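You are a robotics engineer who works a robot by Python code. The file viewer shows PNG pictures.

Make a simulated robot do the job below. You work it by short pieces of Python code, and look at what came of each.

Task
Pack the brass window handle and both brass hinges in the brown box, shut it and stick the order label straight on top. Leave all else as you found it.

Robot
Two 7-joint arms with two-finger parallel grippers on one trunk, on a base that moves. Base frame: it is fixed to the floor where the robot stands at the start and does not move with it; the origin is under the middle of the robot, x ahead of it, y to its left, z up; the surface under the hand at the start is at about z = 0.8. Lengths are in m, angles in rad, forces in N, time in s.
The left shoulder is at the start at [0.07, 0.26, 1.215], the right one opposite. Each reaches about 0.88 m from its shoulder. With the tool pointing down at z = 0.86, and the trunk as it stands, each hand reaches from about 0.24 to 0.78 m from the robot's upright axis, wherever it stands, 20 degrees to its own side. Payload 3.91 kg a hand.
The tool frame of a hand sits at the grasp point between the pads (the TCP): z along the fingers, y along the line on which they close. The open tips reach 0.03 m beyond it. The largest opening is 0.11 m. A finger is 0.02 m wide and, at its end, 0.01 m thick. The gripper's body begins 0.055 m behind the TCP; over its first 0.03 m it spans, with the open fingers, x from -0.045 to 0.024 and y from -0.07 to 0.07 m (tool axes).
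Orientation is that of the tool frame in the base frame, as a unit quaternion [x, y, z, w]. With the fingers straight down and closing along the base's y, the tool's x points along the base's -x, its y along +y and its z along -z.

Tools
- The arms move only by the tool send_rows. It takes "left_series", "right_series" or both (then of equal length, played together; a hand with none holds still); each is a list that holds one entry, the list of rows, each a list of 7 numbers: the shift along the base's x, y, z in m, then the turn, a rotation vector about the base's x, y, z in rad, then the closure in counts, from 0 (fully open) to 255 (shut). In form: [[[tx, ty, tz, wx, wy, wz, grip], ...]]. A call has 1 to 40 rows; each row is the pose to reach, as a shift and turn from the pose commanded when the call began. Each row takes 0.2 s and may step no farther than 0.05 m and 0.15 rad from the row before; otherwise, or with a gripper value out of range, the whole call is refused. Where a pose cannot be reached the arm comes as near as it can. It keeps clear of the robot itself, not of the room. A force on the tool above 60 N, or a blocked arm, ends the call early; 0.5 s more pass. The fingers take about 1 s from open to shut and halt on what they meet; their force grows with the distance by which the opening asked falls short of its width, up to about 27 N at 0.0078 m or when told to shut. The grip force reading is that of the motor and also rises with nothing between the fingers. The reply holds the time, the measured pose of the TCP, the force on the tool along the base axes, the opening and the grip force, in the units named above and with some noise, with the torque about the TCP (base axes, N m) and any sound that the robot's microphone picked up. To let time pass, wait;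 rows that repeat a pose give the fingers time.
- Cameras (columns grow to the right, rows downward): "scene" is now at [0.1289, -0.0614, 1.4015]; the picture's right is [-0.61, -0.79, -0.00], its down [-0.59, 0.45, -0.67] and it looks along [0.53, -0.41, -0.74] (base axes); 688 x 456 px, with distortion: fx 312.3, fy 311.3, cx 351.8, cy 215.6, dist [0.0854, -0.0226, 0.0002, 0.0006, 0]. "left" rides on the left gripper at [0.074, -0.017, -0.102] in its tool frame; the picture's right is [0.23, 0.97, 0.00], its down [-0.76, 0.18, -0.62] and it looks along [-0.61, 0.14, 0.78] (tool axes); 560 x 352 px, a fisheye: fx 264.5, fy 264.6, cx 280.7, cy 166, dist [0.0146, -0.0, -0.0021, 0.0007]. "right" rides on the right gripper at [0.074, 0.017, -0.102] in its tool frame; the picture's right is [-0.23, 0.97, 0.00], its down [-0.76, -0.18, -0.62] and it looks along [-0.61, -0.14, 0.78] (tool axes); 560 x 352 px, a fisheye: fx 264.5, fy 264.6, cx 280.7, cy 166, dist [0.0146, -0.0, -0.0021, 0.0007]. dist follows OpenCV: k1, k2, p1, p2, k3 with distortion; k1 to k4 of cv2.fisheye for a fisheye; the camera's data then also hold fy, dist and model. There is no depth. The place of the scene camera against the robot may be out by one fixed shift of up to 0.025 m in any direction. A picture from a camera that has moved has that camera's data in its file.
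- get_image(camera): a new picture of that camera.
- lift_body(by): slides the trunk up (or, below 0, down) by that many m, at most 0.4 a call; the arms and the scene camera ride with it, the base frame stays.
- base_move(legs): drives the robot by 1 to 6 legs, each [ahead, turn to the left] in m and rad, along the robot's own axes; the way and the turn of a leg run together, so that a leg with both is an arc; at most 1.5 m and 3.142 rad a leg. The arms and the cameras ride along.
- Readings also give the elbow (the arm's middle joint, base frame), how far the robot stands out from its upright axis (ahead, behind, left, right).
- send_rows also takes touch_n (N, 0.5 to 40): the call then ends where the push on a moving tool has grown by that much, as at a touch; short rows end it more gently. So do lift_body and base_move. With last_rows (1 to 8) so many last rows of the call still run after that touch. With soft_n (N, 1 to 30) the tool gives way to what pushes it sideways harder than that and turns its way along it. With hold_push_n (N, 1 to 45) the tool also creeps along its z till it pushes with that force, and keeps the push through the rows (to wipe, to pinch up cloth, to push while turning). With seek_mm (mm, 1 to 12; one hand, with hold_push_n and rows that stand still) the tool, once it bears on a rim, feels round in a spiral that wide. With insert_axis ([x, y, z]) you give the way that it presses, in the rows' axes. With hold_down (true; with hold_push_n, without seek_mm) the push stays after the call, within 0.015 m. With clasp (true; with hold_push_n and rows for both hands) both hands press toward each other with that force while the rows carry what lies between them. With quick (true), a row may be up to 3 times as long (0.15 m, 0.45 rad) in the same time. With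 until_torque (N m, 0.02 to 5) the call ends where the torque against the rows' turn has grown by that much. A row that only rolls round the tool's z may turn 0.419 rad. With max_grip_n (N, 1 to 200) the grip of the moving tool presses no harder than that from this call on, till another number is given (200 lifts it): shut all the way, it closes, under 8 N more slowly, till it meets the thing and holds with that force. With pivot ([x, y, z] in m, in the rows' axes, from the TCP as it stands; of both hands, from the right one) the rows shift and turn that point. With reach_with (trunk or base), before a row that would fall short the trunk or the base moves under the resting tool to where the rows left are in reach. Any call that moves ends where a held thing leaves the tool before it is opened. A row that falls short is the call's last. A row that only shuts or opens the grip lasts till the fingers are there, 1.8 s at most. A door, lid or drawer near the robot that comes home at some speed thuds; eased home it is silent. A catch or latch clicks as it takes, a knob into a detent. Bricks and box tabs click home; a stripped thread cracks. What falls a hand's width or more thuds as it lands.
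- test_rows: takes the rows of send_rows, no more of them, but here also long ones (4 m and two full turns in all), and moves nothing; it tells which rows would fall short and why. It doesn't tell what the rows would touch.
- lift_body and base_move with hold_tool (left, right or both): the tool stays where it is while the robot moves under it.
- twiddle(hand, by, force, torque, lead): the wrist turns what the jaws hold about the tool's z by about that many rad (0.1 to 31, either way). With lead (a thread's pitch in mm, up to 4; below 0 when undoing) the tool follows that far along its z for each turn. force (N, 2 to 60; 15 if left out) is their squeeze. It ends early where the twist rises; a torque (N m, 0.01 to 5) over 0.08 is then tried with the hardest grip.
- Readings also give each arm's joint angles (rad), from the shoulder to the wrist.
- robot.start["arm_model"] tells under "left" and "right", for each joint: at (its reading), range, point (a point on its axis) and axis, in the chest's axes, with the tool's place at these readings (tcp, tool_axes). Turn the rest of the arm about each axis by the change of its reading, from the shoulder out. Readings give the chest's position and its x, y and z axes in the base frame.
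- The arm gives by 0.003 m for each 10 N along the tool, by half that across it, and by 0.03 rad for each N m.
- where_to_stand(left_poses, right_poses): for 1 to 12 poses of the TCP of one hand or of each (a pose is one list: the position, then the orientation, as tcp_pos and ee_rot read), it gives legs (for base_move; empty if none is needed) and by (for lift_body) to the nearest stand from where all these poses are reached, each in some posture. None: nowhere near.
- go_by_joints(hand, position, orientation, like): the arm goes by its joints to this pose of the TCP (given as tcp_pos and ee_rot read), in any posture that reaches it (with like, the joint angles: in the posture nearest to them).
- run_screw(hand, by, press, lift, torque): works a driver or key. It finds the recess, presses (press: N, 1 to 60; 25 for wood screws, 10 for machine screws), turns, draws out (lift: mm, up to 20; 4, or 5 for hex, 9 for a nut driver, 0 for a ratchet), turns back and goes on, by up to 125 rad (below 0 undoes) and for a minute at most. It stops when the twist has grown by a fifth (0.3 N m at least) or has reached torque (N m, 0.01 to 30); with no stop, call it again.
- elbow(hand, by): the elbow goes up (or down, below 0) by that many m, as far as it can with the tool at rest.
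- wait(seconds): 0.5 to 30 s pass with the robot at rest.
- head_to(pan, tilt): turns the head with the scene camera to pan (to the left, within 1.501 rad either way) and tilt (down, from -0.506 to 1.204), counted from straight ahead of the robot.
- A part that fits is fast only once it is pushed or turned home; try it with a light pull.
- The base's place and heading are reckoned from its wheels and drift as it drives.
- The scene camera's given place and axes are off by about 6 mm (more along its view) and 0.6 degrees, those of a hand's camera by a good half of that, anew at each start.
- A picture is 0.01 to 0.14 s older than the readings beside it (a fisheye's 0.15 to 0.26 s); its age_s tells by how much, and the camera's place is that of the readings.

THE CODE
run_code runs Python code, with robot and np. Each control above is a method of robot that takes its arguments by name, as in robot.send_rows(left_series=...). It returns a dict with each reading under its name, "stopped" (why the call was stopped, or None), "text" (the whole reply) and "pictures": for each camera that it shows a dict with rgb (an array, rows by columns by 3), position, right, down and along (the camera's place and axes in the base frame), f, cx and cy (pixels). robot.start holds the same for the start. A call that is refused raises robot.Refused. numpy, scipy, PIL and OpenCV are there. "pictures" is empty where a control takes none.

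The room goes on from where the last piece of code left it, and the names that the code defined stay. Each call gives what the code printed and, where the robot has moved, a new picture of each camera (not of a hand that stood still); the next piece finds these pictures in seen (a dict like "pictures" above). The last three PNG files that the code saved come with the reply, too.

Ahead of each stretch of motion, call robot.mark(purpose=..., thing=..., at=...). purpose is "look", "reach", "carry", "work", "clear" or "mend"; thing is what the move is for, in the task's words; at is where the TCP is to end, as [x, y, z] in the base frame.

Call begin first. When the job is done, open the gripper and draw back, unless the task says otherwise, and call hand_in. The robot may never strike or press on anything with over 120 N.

Request:
begin()

```text
The code runs in /workdir/runs/start0.
t: 0.0
left_tcp_pos: [0.4566, -0.009, 1.1164]
left_ee_rot: [0.001, 1.0, 0.0, 0.0]
left_ft_force: [-0.2, 0.1, -0.3]
left_moment: [0.0, 0.0, 0.01]
left_width: 0.11
left_grasp_force: 0.1
left_joint angles: [2.281, -0.044, -1.988, 1.737, -1.004, 0.628, -2.901]
left_elbow: [0.3628, 0.2155, 1.4524]
right_tcp_pos: [0.4162, -0.4785, 1.1011]
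right_ee_rot: [-0.001, 1.0, 0.0, 0.0]
right_ft_force: [-0.1, 0.2, -0.1]
right_moment: [0.03, -0.01, -0.02]
right_width: 0.1102
right_grasp_force: 0.0
right_joint angles: [-0.38, 2.251, 0.302, 2.009, -1.133, 0.489, 2.356]
right_elbow: [0.1904, -0.5511, 1.4335]
trunk travel left (down, up): [-0.725, 0.215]
robot x, y, heading: [-0.0005, -0.0009, 0.002]
stands out: [0.507, 0.284, 0.323, 0.632]
chest position: [0.0007, -0.0, 1.2149]
chest axes: [[1.0, 0.0, -0.0001], [0.0, 1.0, 0.0002], [0.0001, -0.0002, 1.0]]
head pan, tilt: [-0.66, 0.836]
at 0 s; pictures: scene, right, left
```

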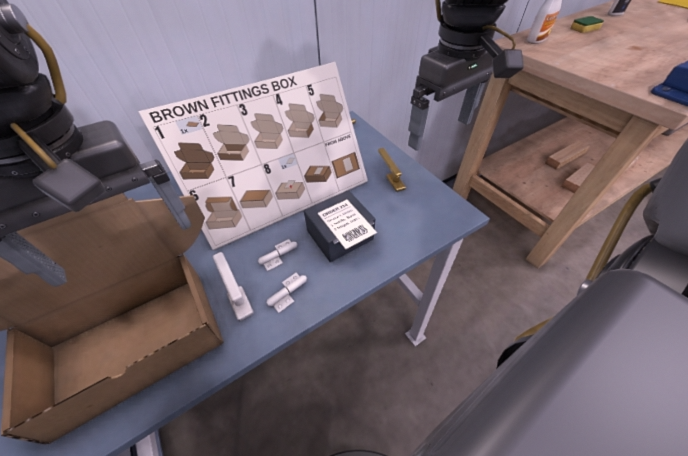

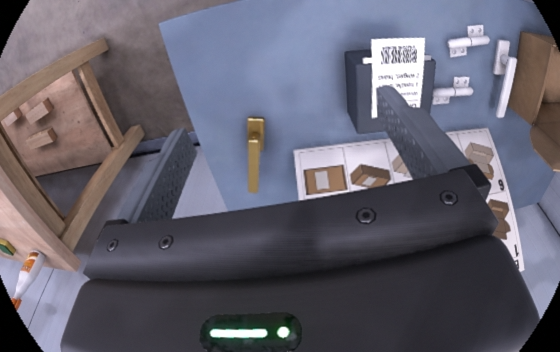

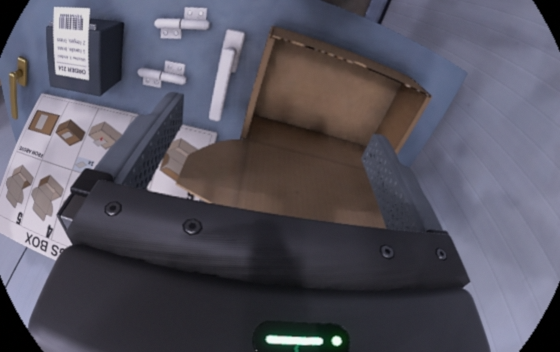

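```python
from PIL import Image
import cv2, os
print(robot.start.keys())
P=robot.start['pictures']
for k,v in P.items():
    print(k,{a:b for a,b in v.items() if a!='rgb'})
def crop(pic,x0,y0,x1,y1,s,name):
    im=Image.fromarray(pic['rgb'][y0:y1,x0:x1]).resize((int((x1-x0)*s),int((y1-y0)*s)),Image.LANCZOS); im.save(name)
crop(P['scene'],130,50,430,260,4,'a.png')
crop(P['scene'],0,150,400,456,3,'b.png')
crop(P['left'],0,0,560,352,2.4,'c.png')
print(robot.start['arm_model'])
```

```text
dict_keys(['stopped', 'text', 't', 'left_tcp_pos', 'left_ee_rot', 'left_ft_force', 'left_moment', 'left_width', 'left_grasp_force', 'left_joint angles', 'left_elbow', 'right_tcp_pos', 'right_ee_rot', 'right_ft_force', 'right_moment', 'right_width', 'right_grasp_force', 'right_joint angles', 'right_elbow', 'trunk travel left (down, up)', 'robot x, y, heading', 'stands out', 'chest position', 'chest axes', 'head pan, tilt', 'pictures', 'arm_model'])
scene {'position': array([ 0.1289, -0.0614,  1.4015]), 'right': array([-6.130e-01, -7.901e-01, -1.000e-04]), 'down': array([-0.5861,  0.4548, -0.6706]), 'along': array([ 0.5299, -0.411 , -0.7418]), 'f': 312.3, 'cx': 351.8, 'cy': 215.6, 'fy': 311.3, 'dist': array([ 0.0854, -0.0226,  0.0002,  0.0006,  0.    ]), 'model': 'radial', 'age_s': 0.106}
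right {'position': array([ 0.3402, -0.4592,  1.2023]), 'right': array([ 0.2279,  0.9737, -0.0024]), 'down': array([ 0.7614, -0.1768,  0.6238]), 'along': array([ 0.6069, -0.1439, -0.7817]), 'f': 264.5, 'cx': 280.7, 'cy': 166.0, 'fy': 264.6, 'dist': array([ 0.0146, -0.    , -0.0021,  0.0007]), 'model': 'fisheye', 'age_s': 0.187}
left {'position': array([ 0.3823, -0.0279,  1.2186]), 'right': array([-0.2282,  0.9736,  0.0016]), 'down': array([0.7625, 0.1778, 0.622 ]), 'along': array([ 0.6053,  0.1432, -0.783 ]), 'f': 264.5, 'cx': 280.7, 'cy': 166.0, 'fy': 264.6, 'dist': array([ 0.0146, -0.    , -0.0021,  0.0007]), 'model': 'fisheye', 'age_s': 0.245}
{'left': {'at': [2.28062, -0.04311, -1.98723, 1.73625, -1.00339, 0.62832, -2.90056], 'range': [[-1.15192, 2.96706], [-0.40143, 2.56563], [-2.56563, 2.56563], [0.03491, 2.51327], [-1.46608, 1.46608], [-2.00713, 2.00713], [-3.00197, 3.00197]], 'point': [[0.0698, 0.1881, 0.0], [0.0698, 0.2604, 0.0], [0.1558, 0.2556, 0.074], [0.3638, 0.2158, 0.2362], [0.4127, 0.0023, 0.1535], [0.4569, -0.0085, 0.0907], [0.4569, -0.0085, 0.0357]], 'axis': [[0.0, -1.0, 0.0002], [-0.6519, 0.0002, 0.7583], [-0.7576, 0.0429, -0.6513], [0.6094, 0.4039, -0.6823], [-0.7858, 0.1929, -0.5877], [0.2383, 0.9712, 0.0001], [0.0, -0.0001, 1.0]], 'slides': [False, False, False, False, False, False, False], 'tcp': [0.4569, -0.0085, -0.0993], 'tool_axes': [[-1.0, -0.0004, 0.0], [-0.0004, 1.0, 0.0001], [0.0, 0.0001, -1.0]]}, 'right': {'at': [-0.38083, 2.25165, 0.30177, 2.00835, -1.13237, 0.48852, 2.35585], 'range': [[-1.15192, 2.96706], [-0.40143, 2.56563], [-2.56563, 2.56563], [0.03491, 2.51327], [-1.46608, 1.46608], [-2.00713, 2.00713], [-3.00197, 3.00197]], 'point': [[0.0698, -0.1875, 0.0001], [0.0698, -0.2599, 0.0001], [0.0964, -0.3481, 0.0665], [0.1884, -0.5481, 0.217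], [0.3892, -0.4517, 0.1446], [0.4149, -0.4775, 0.0762], [0.415, -0.4775, 0.0212]], 'axis': [[0.0, -1.0, 0.0002], [-0.9284, 0.0001, 0.3715], [0.2338, -0.7769, 0.5845], [-0.0004, 0.6011, 0.7991], [0.6238, -0.6245, 0.47], [0.7075, 0.7067, 0.0], [0.0006, -0.0006, -1.0]], 'slides': [False, False, False, False, False, False, False], 'tcp': [0.415, -0.4776, -0.1138], 'tool_axes': [[-1.0, 0.0002, -0.0006], [0.0002, 1.0, -0.0006], [0.0006, -0.0006, -1.0]]}}
at 0 s; pictures: a.png, b.png, c.png
```

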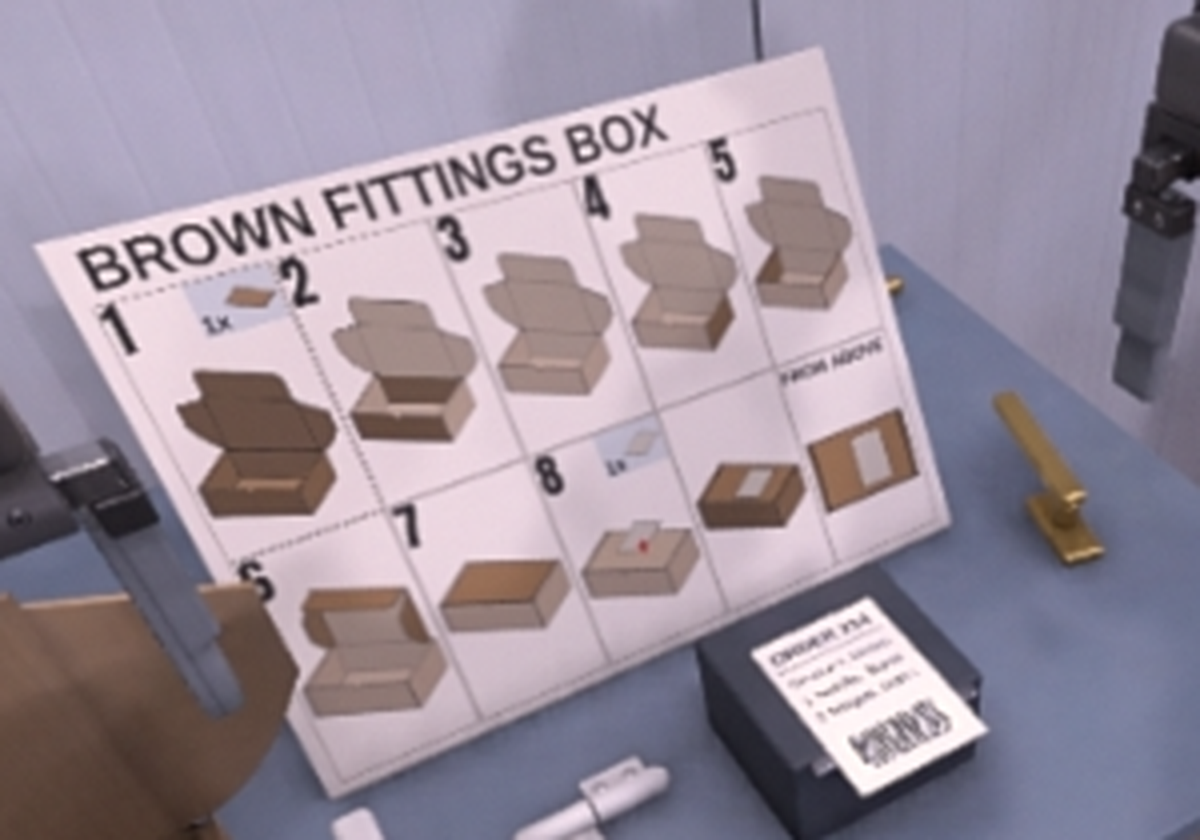

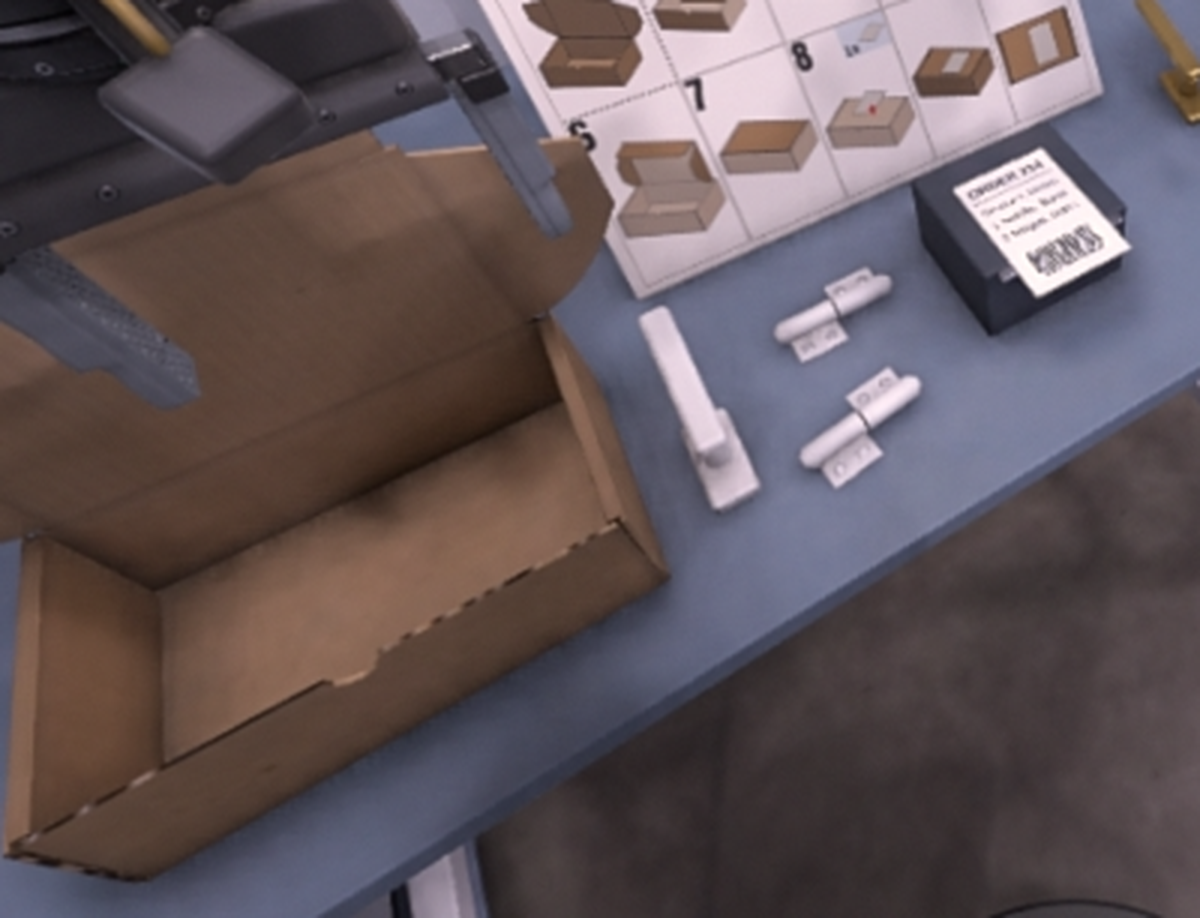

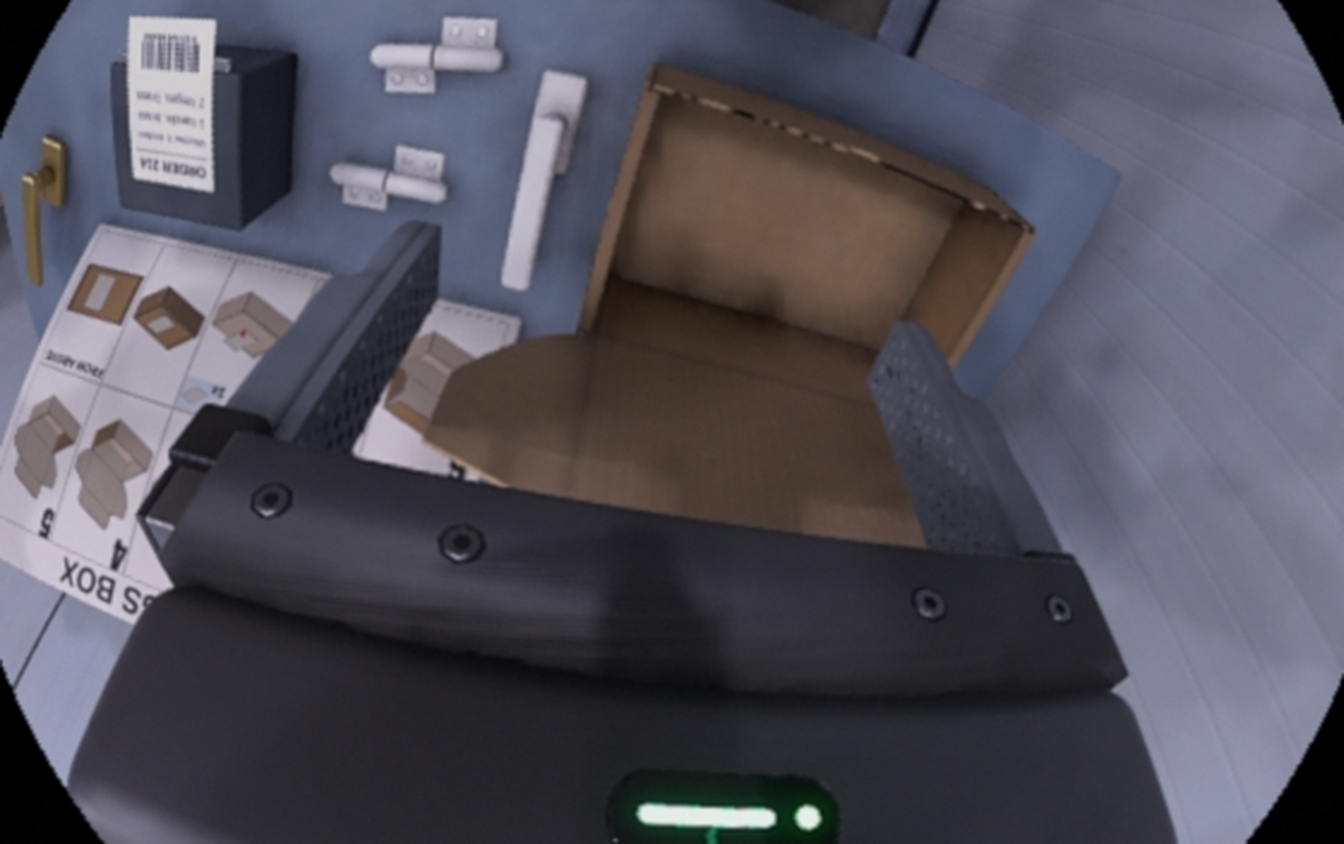

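```python
from scipy.spatial.transform import Rotation as R
from scipy.optimize import least_squares
np.set_printoptions(precision=4,suppress=True,linewidth=150)
def Rm(p):
    M=np.stack([p['right'],p['down'],p['along']],1).astype(float)
    U,S,Vt=np.linalg.svd(M); return U@Vt
def K(p): return np.array([[p['f'],0,p['cx']],[0,p.get('fy',p['f']),p['cy']],[0,0,1.]])
def ray(p,u,v):
    pt=np.array([[[u,v]]],float)
    if p['model']=='fisheye':
        xd=(u-p['cx'])/p['f']; yd=(v-p['cy'])/p['fy']; td=np.hypot(xd,yd); k=p['dist']; t=td
        for i in range(20): t=td/(1+k[0]*t**2+k[1]*t**4+k[2]*t**6+k[3]*t**8)
        d=np.array([np.sin(t)*xd/max(td,1e-9),np.sin(t)*yd/max(td,1e-9),np.cos(t)])
    else:
        q=cv2.undistortPointsIter(pt,K(p),np.array(p['dist']),None,None,(3,100,1e-9))[0,0]; d=np.array([q[0],q[1],1.])
    d=Rm(p)@d; return d/np.linalg.norm(d)
def proj(p,X):
    X=np.atleast_2d(np.array(X,float)); c=(X-p['position'])@Rm(p)
    if p['model']=='fisheye':
        r=np.hypot(c[:,0],c[:,1]); t=np.arctan2(r,c[:,2]); k=p['dist']; td=t*(1+k[0]*t**2+k[1]*t**4+k[2]*t**6+k[3]*t**8)
        return np.stack([p['cx']+p['f']*td*c[:,0]/np.maximum(r,1e-9),p['cy']+p['fy']*td*c[:,1]/np.maximum(r,1e-9)],1)
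    return cv2.projectPoints(c,np.zeros(3),np.zeros(3),K(p),np.array(p['dist']))[0][:,0]
def atz(p,u,v,z):
    d=ray(p,u,v); o=np.array(p['position']); return o+d*(z-o[2])/d[2]
def tri(obs):
    A=np.zeros((3,3));b=np.zeros(3)
    for p,u,v in obs:
        d=ray(p,u,v);M=np.eye(3)-np.outer(d,d);A+=M;b+=M@p['position']
    X=np.linalg.solve(A,b)
    return X,[np.round(proj(p,X)[0]-[u,v],1).tolist() for p,u,v in obs]
from PIL import ImageDraw
def gcrop(pic,x0,y0,x1,y1,s,name,step=10,pts=None,lines=None,gamma=1):
    a=pic['rgb'][y0:y1,x0:x1]
    if gamma!=1: a=(255*(a/255.)**gamma).astype(np.uint8)
    im=Image.fromarray(a).resize((int((x1-x0)*s),int((y1-y0)*s)),Image.BICUBIC); d=ImageDraw.Draw(im)
    T=lambda u,v:((u-x0+.5)*s,(v-y0+.5)*s)
    if step:
      for u in range((x0//step+1)*step,x1,step):
        x=T(u,0)[0]; d.line([x,0,x,8],fill='yellow'); d.text((x-8,9),str(u),fill='yellow')
      for v in range((y0//step+1)*step,y1,step):
        y=T(0,v)[1]; d.line([0,y,8,y],fill='yellow'); d.text((10,y-5),str(v),fill='yellow')
    if pts is not None:
        for q in proj(pic,pts):
            x,y=T(*q); d.ellipse([x-3,y-3,x+3,y+3],outline='red')
    if lines is not None:
        for L in lines:
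            L=np.array(L,float); Q=np.concatenate([np.linspace(L[i],L[i+1],12) for i in range(len(L)-1)])
            d.line([T(*q) for q in proj(pic,Q)],fill='lime',width=1)
    im.save(name)
def ortho(pic,xr,yr,z,res,name=None,grid=0.02):
    xs=np.arange(xr[1],xr[0],-res); ys=np.arange(yr[1],yr[0],-res)
    Y,X=np.meshgrid(ys,xs); Q=proj(pic,np.stack([X.ravel(),Y.ravel(),np.full(X.size,z)],1)).astype(np.float32)
    a=cv2.remap(pic['rgb'],Q[:,0].reshape(X.shape),Q[:,1].reshape(X.shape),cv2.INTER_CUBIC)
    im=Image.fromarray(a); d=ImageDraw.Draw(im)
    for x in np.arange(np.ceil(xr[0]/grid)*grid,xr[1],grid):
        r=(xr[1]-x)/res; d.line([0,r,8,r],fill='yellow'); d.text((10,r-5),'%.2f'%x,fill='yellow')
    for y in np.arange(np.ceil(yr[0]/grid)*grid,yr[1],grid):
        c=(yr[1]-y)/res; d.line([c,0,c,8],fill='yellow'); d.text((c-12,10),'%.2f'%y,fill='yellow')
    if name: im.save(name)
    return im
S0,L0,R0=P['scene'],P['left'],P['right']
gcrop(R0,150,0,560,280,3.2,'a.png',20)
ortho(S0,(0.2,0.9),(-0.7,0.35),0.8,0.0008,'b.png',0.05)
gcrop(S0,320,90,440,210,8,'c.png')
```

```text
at 0 s; pictures: a.png, b.png, c.png
```

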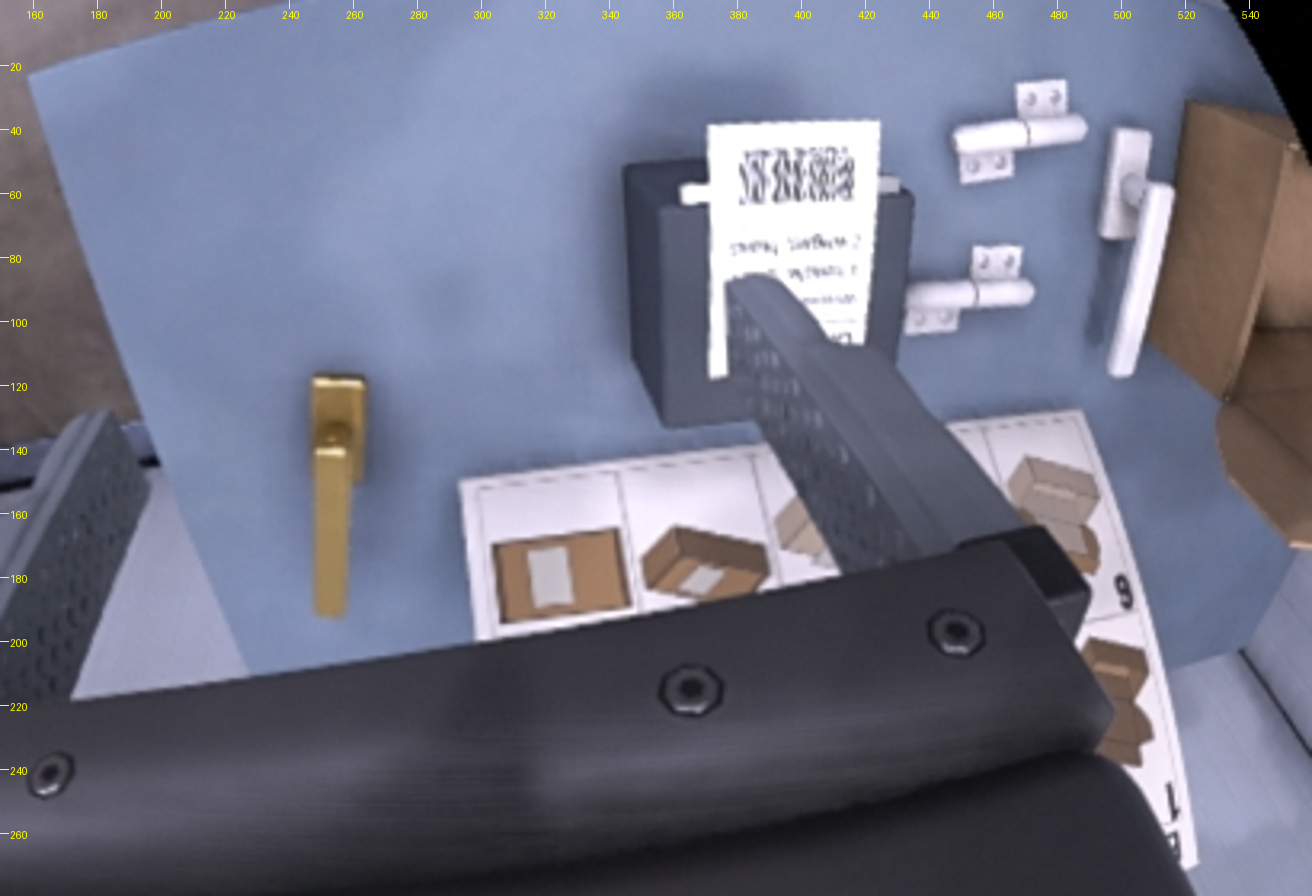

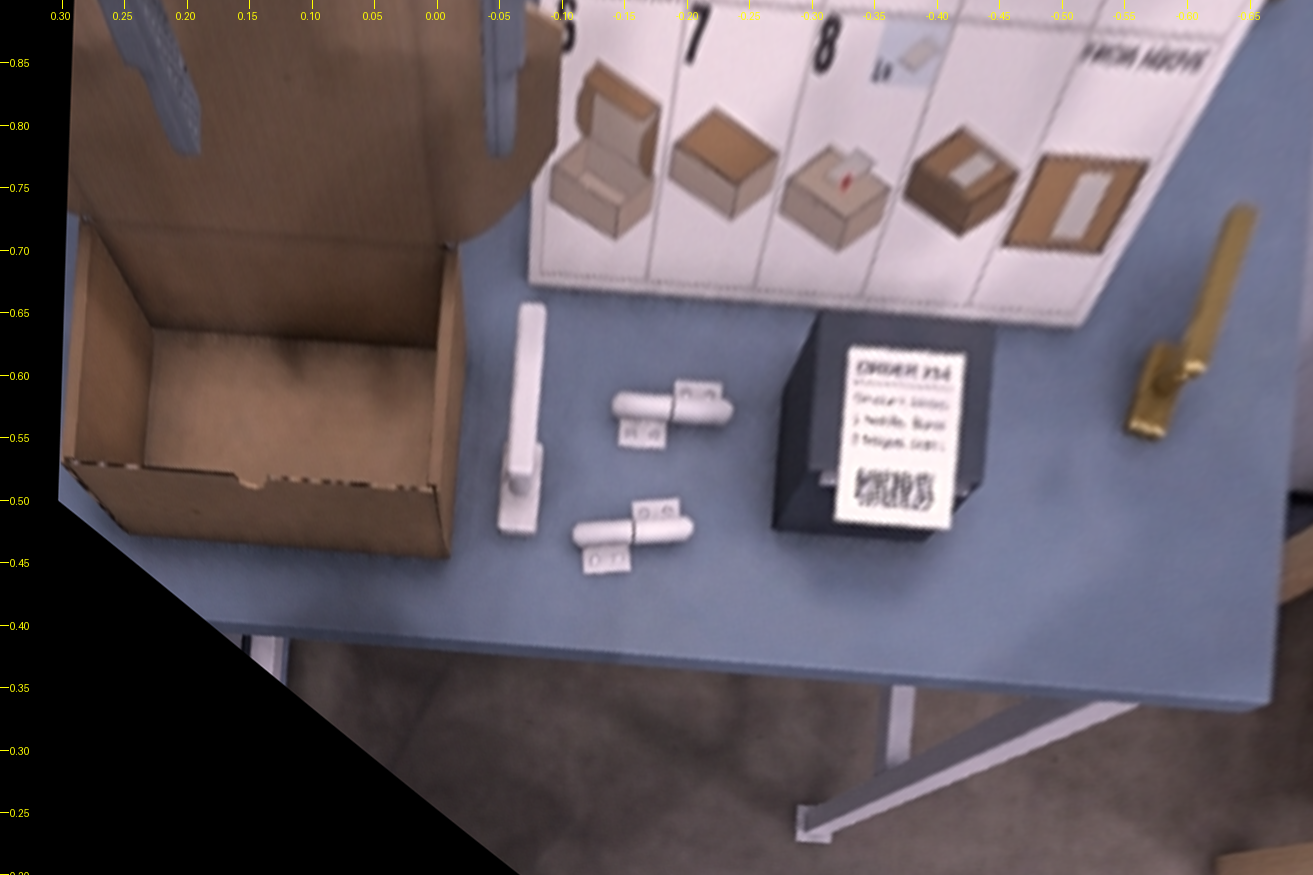

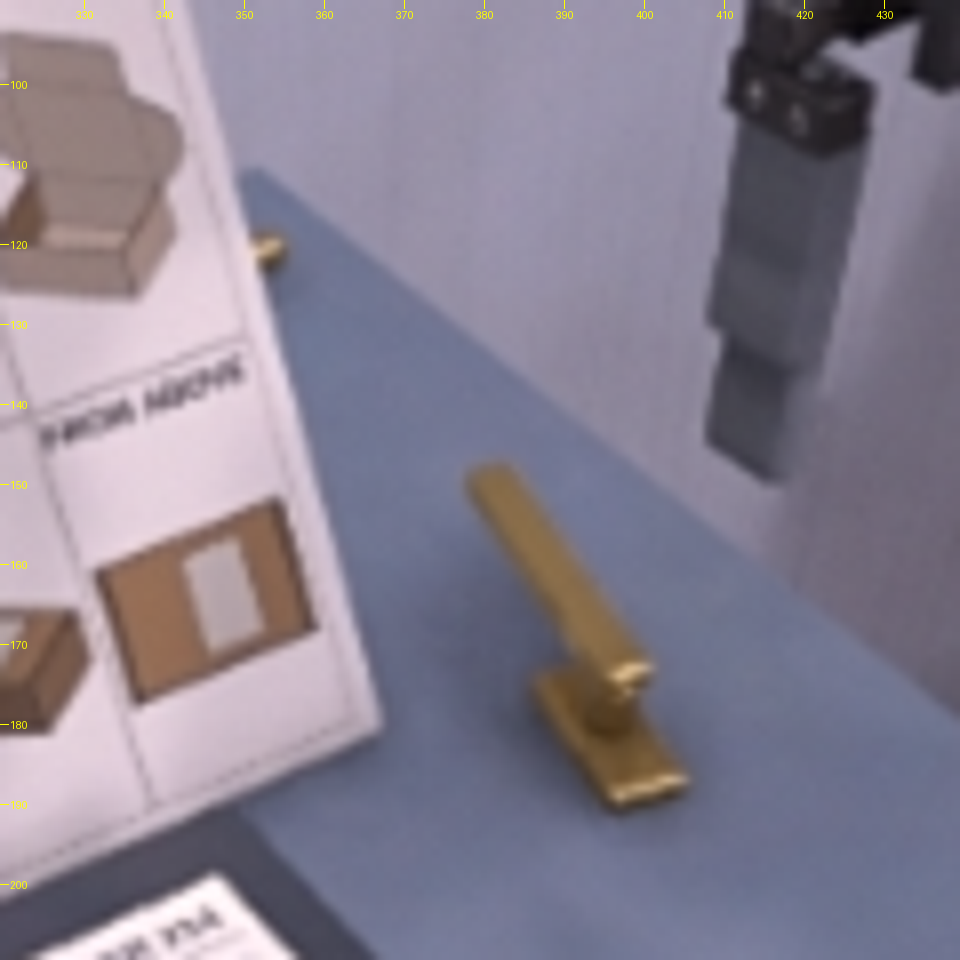

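```python
gcrop(L0,0,0,280,180,4.8,'a.png',10)
gcrop(L0,200,0,480,230,4.8,'b.png',10,gamma=0.7)
gcrop(S0,170,180,400,360,6,'c.png')
for n,uv in dict(hinge=(353,121),corner=(352,111),corner2=(489,221)).items(): print(n,atz(S0,*uv,0.8))
print(tri([(S0,489,221),(R0,158,23)]))
print(tri([(S0,367,180),(R0,293.5,149),(L0,43,93.5)]))
```

```text
hinge [ 0.9142 -0.6759  0.8   ]
corner [ 0.9696 -0.7144  0.8   ]
corner2 [ 0.3324 -0.6562  0.8   ]
(array([ 0.3339, -0.6547,  0.7998]), [[-0.9, -0.0], [-1.1, -0.6]])
(array([ 0.6225, -0.5006,  0.8084]), [[0.6, 3.3], [0.8, 4.3], [-1.4, 0.2]])
at 0 s; pictures: a.png, b.png, c.png
```

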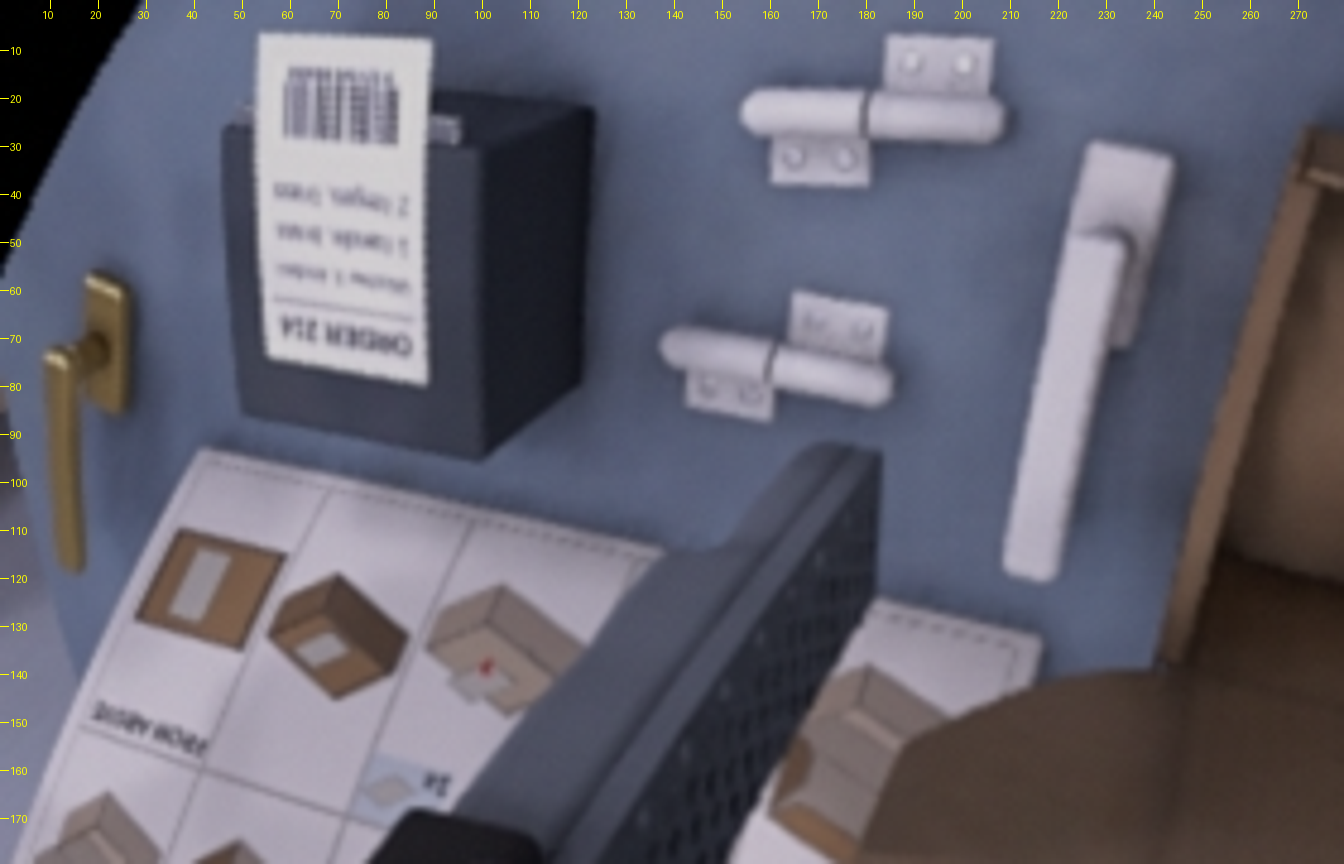

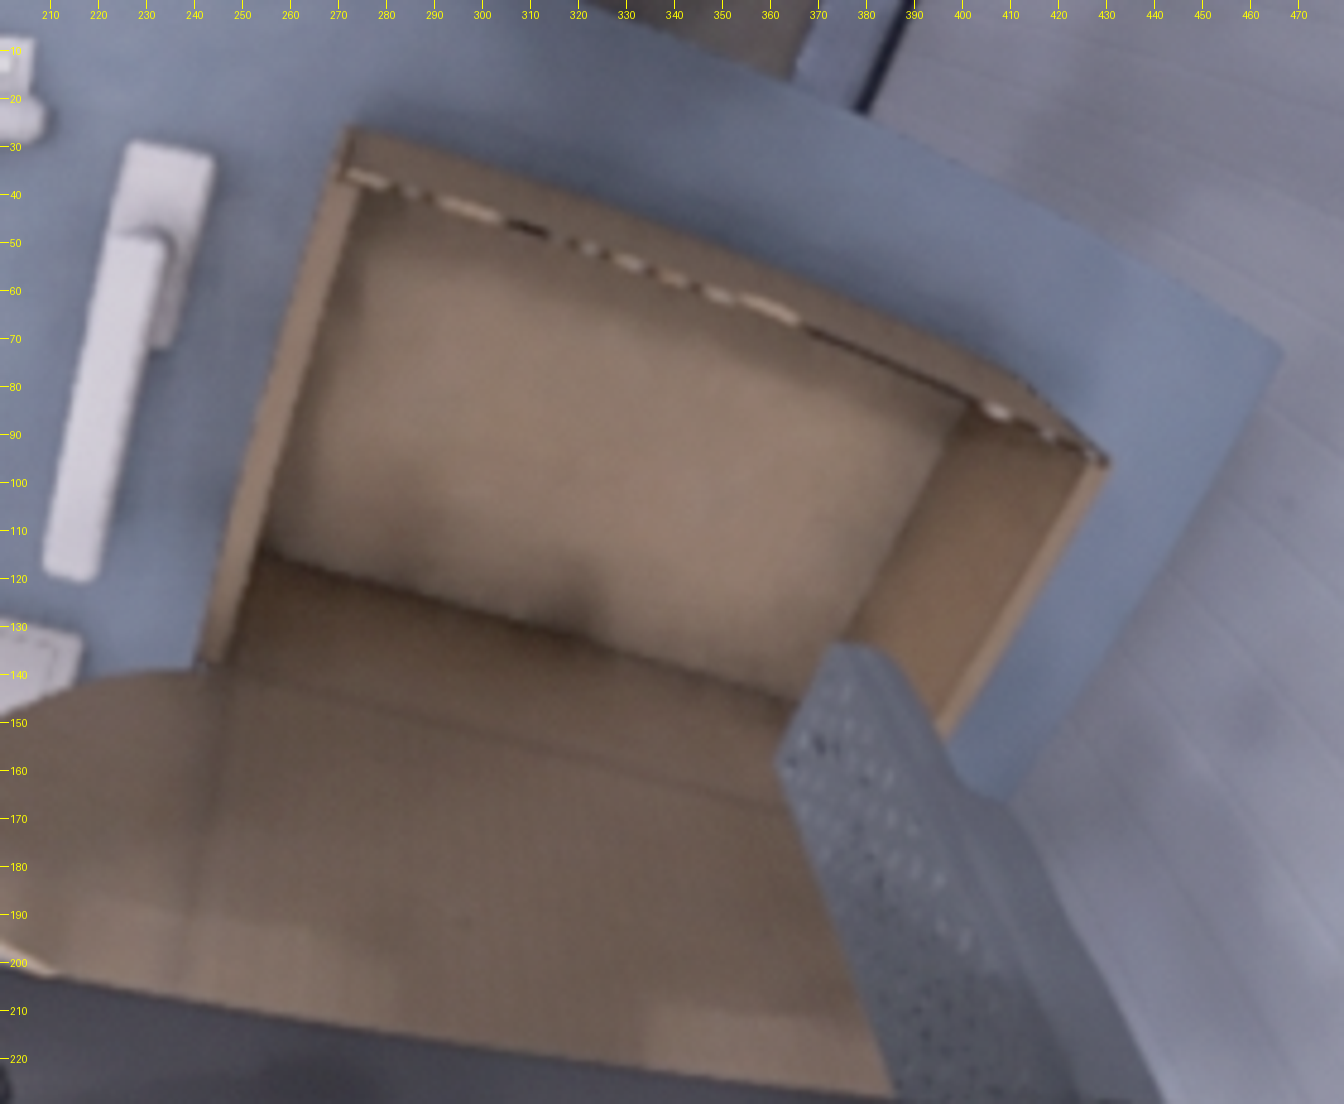

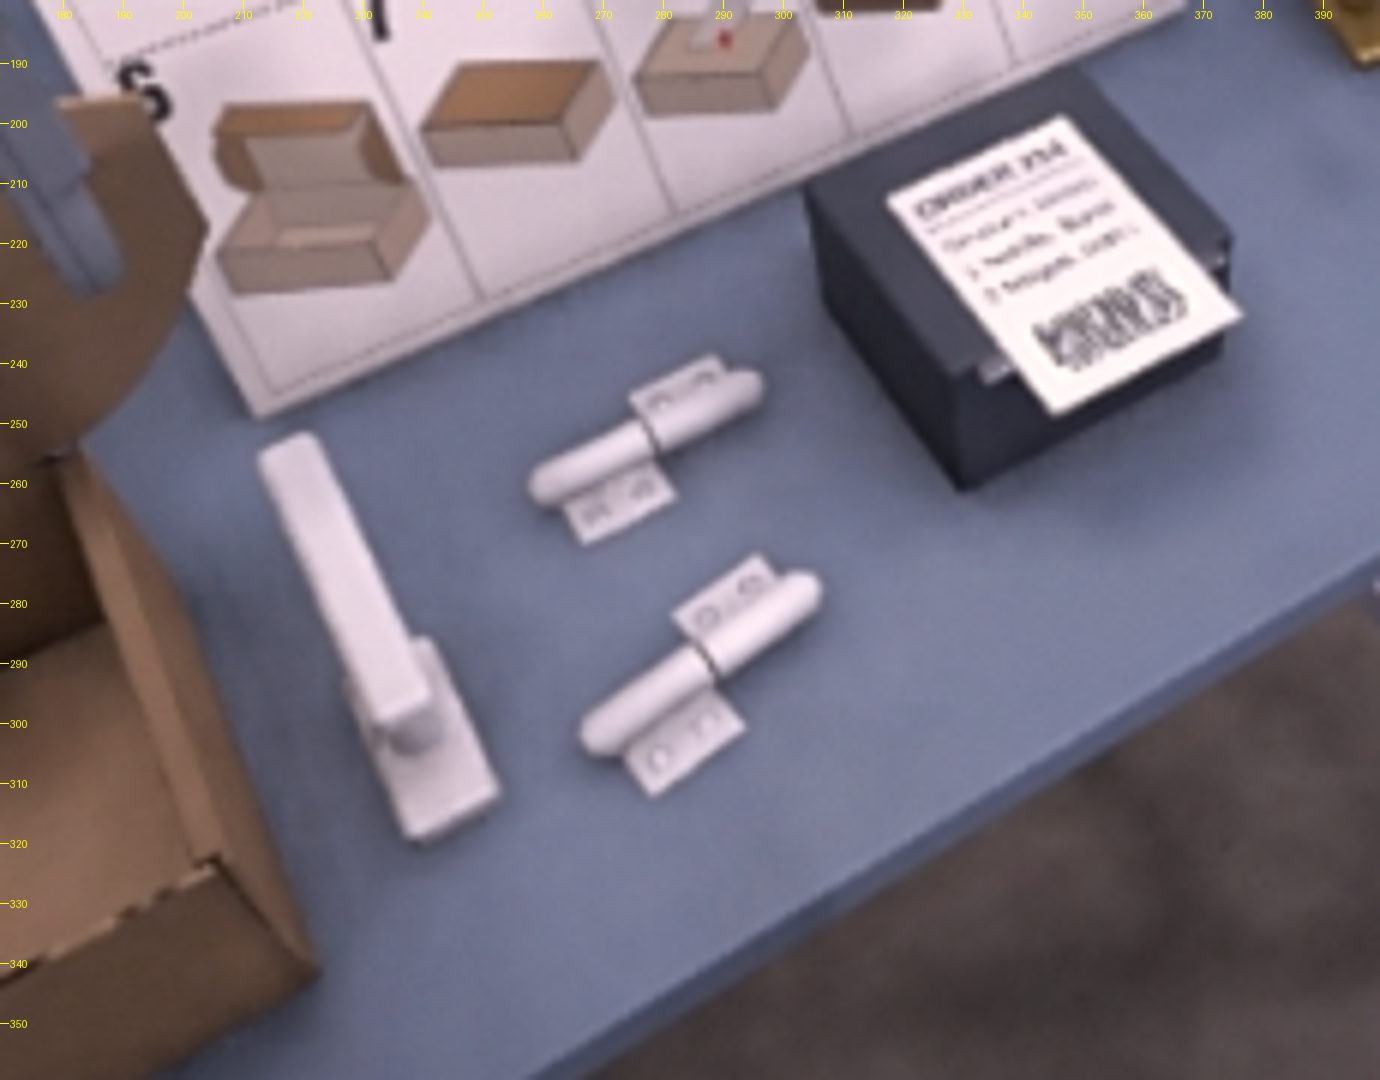

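```python
obs={
'lab_fl':{'S':(317.3,212.5),'L':(88.5,79.5)},
'lab_fr':{'S':(346.3,198.5),'L':(55,73.5),'R':(371,117.5)},
'lab_nr':{'S':(376.5,231.7),'L':(53.3,6.5),'R':(370.5,38.7)},
'lab_nl':{'S':(345.5,248.5),'L':(89.5,7.7),'R':(424,37.5)},
'h_nl':{'S':(278.3,312.3),'L':(206.3,7.7),'R':(482.5,24.5)},
'h_nr':{'S':(293.7,300.7),'L':(184,6.5),'R':(466.5,25.5)},
'h_fr':{'S':(295.5,271.7),'L':(160,38),'R':(449.5,57)},
'h_fl':{'S':(281.5,282),'L':(180.7,38.3),'R':(466,55)},
'h2_nl':{'S':(266.7,270.3),'L':(184.5,63.5),'R':(468.7,76)},
'h2_nr':{'S':(282.3,262),'L':(164.7,60),'R':(453,77)},
'card_bl':{'S':(212.5,249),'L':(216.3,132),'R':(487.5,127.5)},
'card_br':{'S':(367,180),'L':(41.5,93),'R':(293,149)},
'box_nrb':{'S':(222.7,341.3),'L':(272,26),'R':(520,31)},
'box_nrt':{'S':(205,322.5),'L':(270,36.5)},
'box_frt':{'S':(183,254),'L':(241,138),'R':(531,124)},
'box_nlt':{'S':(1.5,434.5),'L':(431,95.5)},
'pr_flt':{'S':(303.5,210.5),'L':(99.5,95.5)},
'pr_nlb':{'S':(329.8,261.5),'L':(123,22)},
'tab_nr':{'S':(489,221),'R':(158,23)},
'bh_tip':{'S':(380.8,148.3),'L':(14.7,118.5),'R':(252.5,192)},
'bh_head':{'S':(398.5,173.3),'L':(12,73),'R':(252.7,140)},
'bh_base':{'S':(400.5,188),'L':(21.3,57),'R':(255,118)},
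}
C0={'S':S0,'L':L0,'R':R0}
def adj(p,x):
    q=dict(p); M=R.from_rotvec(x[3:6]).as_matrix()@Rm(p); q['position']=np.array(p['position'])+x[:3]
    q['right'],q['down'],q['along']=M.T; return q
names=list(obs)
X0=np.array([tri([(C0[c],*uv) for c,uv in obs[n].items()])[0] for n in names])
def res(x):
    C={c:adj(C0[c],x[6*i:6*i+6]) for i,c in enumerate('SLR')}; X=x[18:].reshape(-1,3); r=[]
    for j,n in enumerate(names):
        for c,uv in obs[n].items(): r+=list((proj(C[c],X[j])[0]-uv)/0.5)
    r+=list(x[:3]/0.012)+list(x[3:6]/0.007)
    for i in (1,2): r+=list(x[6*i:6*i+3]/0.0025)+list(x[6*i+3:6*i+6]/0.005)
    return np.array(r)
sol=least_squares(res,np.r_[np.zeros(18),X0.ravel()],loss='soft_l1')
print(sol.x[:18].reshape(3,6),sol.cost)
C1={c:adj(C0[c],sol.x[6*i:6*i+6]) for i,c in enumerate('SLR')}
for n in names: print(n,*tri([(C1[c],*uv) for c,uv in obs[n].items()]))
gcrop(S0,0,170,240,456,4,'a.png',10,gamma=0.7)
gcrop(S0,120,40,380,260,5,'b.png',10)
```

```text
[[ 0.0064 -0.0205 -0.024   0.0045  0.004   0.0075]
 [-0.0013  0.0009 -0.0006 -0.0021  0.0004 -0.0032]
 [ 0.001  -0.0004  0.0011  0.0014 -0.0021 -0.0023]] 16.656114237644864
lab_fl [ 0.5436 -0.299   0.8771] [[0.0, -0.0], [0.0, -0.0]]
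lab_fr [ 0.5373 -0.3732  0.8793] [[0.2, 0.1], [0.0, 0.2], [0.2, 0.1]]
lab_nr [ 0.4242 -0.3651  0.8781] [[-0.1, 0.1], [-0.1, -0.2], [-0.1, 0.3]]
lab_nl [ 0.4295 -0.2898  0.8777] [[-0.2, -0.1], [-0.1, -0.1], [-0.2, -0.2]]
h_nl [ 0.4305 -0.1298  0.8057] [[-0.2, -0.2], [0.1, -0.1], [-0.1, -0.2]]
h_nr [ 0.4327 -0.1653  0.8051] [[0.3, -0.1], [0.2, 0.1], [0.1, 0.1]]
h_fr [ 0.4874 -0.2011  0.8058] [[0.1, -0.1], [0.2, -0.2], [0.0, 0.2]]
h_fl [ 0.4847 -0.1655  0.8057] [[-0.4, -0.2], [-0.1, 0.1], [-0.2, -0.5]]
h2_nl [ 0.5267 -0.155   0.8061] [[0.2, 0.1], [0.0, 0.2], [0.1, 0.1]]
h2_nr [ 0.5254 -0.1909  0.8056] [[0.2, 0.1], [0.0, 0.3], [0.1, -0.0]]
card_bl [ 0.6456 -0.0867  0.8107] [[-0.0, -0.1], [-0.0, 0.2], [-0.0, -0.3]]
card_br [ 0.6176 -0.5017  0.8079] [[0.1, 0.2], [0.0, -0.3], [0.1, 0.7]]
box_nrb [ 0.4422 -0.0271  0.8051] [[-0.1, 0.5], [-0.4, 0.0], [0.1, 0.3]]
box_nrt [ 0.4428 -0.0256  0.8896] [[0.3, -0.3], [0.5, -0.0]]
box_frt [ 0.5974 -0.0386  0.8879] [[-0.6, 0.4], [-0.6, -0.3], [-0.0, 0.3]]
box_nlt [0.4573 0.2171 0.8883] [[0.0, -0.0], [0.0, 0.0]]
pr_flt [ 0.5701 -0.2801  0.8748] [[0.0, -0.6], [0.5, -0.6]]
pr_nlb [ 0.4646 -0.2726  0.8056] [[0.0, -0.1], [0.1, -0.1]]
tab_nr [ 0.3368 -0.6609  0.7844] [[0.0, 0.0], [0.0, 0.0]]
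bh_tip [ 0.6757 -0.5959  0.8378] [[-0.6, -0.2], [-0.1, -0.4], [-0.4, -0.1]]
bh_head [ 0.5605 -0.5591  0.8397] [[-0.1, 0.4], [-0.4, 0.5], [-0.1, -0.2]]
bh_base [ 0.5359 -0.5495  0.8114] [[0.4, 0.3], [-0.1, 0.8], [0.3, -0.3]]
at 0 s; pictures: a.png, b.png
```

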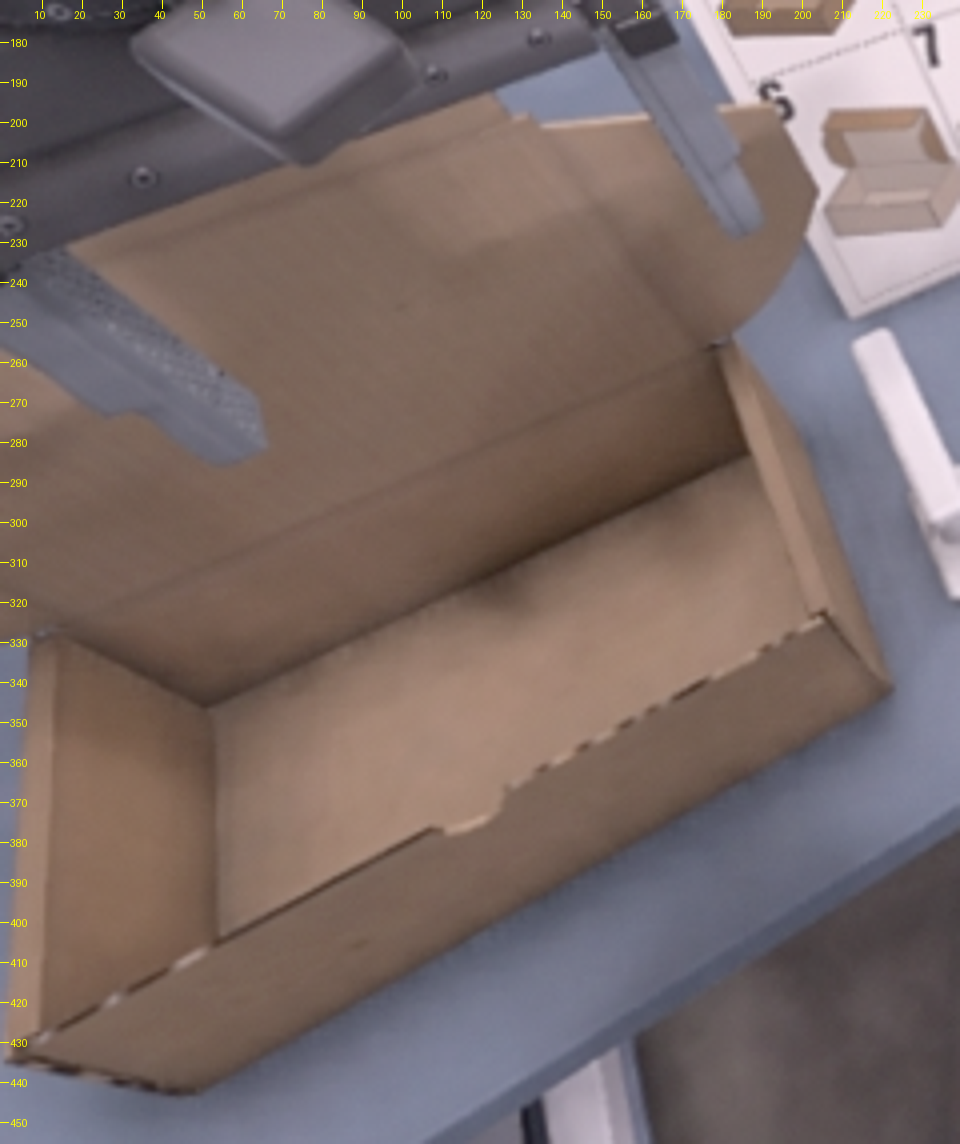

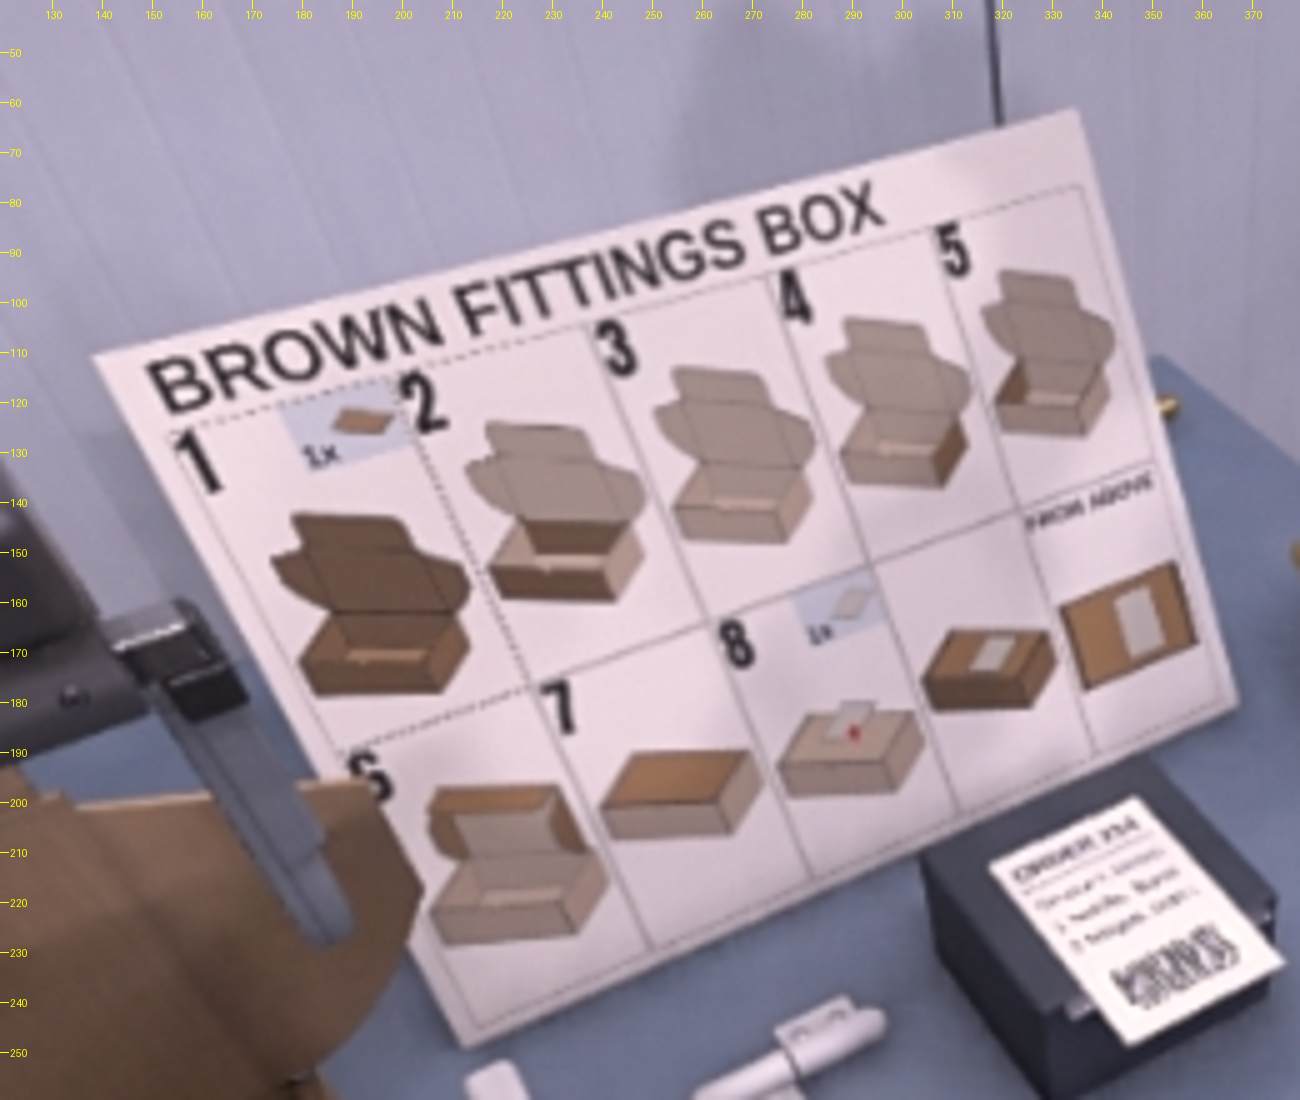

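```python
S1,L1,R1=C1['S'],C1['L'],C1['R']
print('card tl',tri([(S1,138,111),(R1,523,270)]))
print('card tr',tri([(S1,334.5,61.5),(L1,0,232)]))
for n,uv in dict(wbleg=(537,266),wbleg2=(463,197),tleg=(415,340)).items(): print(n,atz(S1,*uv,0))
for n,uv in dict(hinge=(353,121),corner=(352,111),corner2=(489,221),edge=(106,455)).items(): print(n,atz(S1,*uv,0.803))
print('tab nl',atz(L1,466.5,73,0.803), 'tab far', atz(R1,530,204,0.803))
print('wall',atz(R1,195,146,0),atz(R1,155,152,0), atz(L1,378,22,0),atz(L1,388,1,0))
print('wb top', tri([(S1,497,52),(R1,108,42)]),tri([(S1,537,266),(R1,140,128)]))
qd=[0,1,0,0]
print(robot.where_to_stand(right_poses=[[0.88,-0.65,0.83]+qd]))
print(robot.where_to_stand(right_poses=[[0.6,-0.57,0.83]+qd,[0.52,0.09,0.85]+qd]))
gcrop(R0,0,0,280,352,3.2,'a.png',20)
gcrop(S0,380,0,688,456,2.5,'b.png',20)
```

```text
card tl (array([ 0.7959, -0.0976,  1.0669]), [[-0.2, -0.6], [-0.0, -0.5]])
card tr (array([ 0.8394, -0.5597,  1.0337]), [[-1.0, -2.0], [0.1, -2.2]])
wbleg [ 0.2758 -1.3608 -0.    ]
wbleg2 [ 0.8198 -1.4662  0.    ]
tleg [ 0.3762 -0.6061  0.    ]
hinge [ 0.8801 -0.6549  0.803 ]
corner [ 0.9323 -0.6906  0.803 ]
corner2 [ 0.3305 -0.6427  0.803 ]
edge [0.3937 0.1578 0.803 ]
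tab nl [0.4083 0.3344 0.803 ] tab far [1.004  0.2421 0.803 ]
wall [ 1.0251 -1.1228  0.    ] [ 1.     -1.3935  0.    ] [0.4072 0.4333 0.    ] [0.2953 0.4459 0.    ]
wb top (array([ 0.3407, -0.4435,  1.2274]), [[-1.7, 0.6], [909.7, 683.0]]) (array([ 0.1647, -0.1098,  1.4916]), [[-207.7, 536.6], [1184.3, -20.3]])
{'stopped': None, 'text': 'legs: [[0.0, -0.38], [0.4039, 0.0], [0.0, 0.38]]\nby: 0.0', 'legs': [[0.0, -0.38], [0.4039, 0.0], [0.0, 0.38]], 'by': 0.0, 'pictures': {}}
{'stopped': None, 'text': 'legs: [[0.15, 0.0], [0.0, 0.262]]\nby: 0.1', 'legs': [[0.15, 0.0], [0.0, 0.262]], 'by': 0.1, 'pictures': {}}
at 0 s; pictures: scene, a.png, b.png
```

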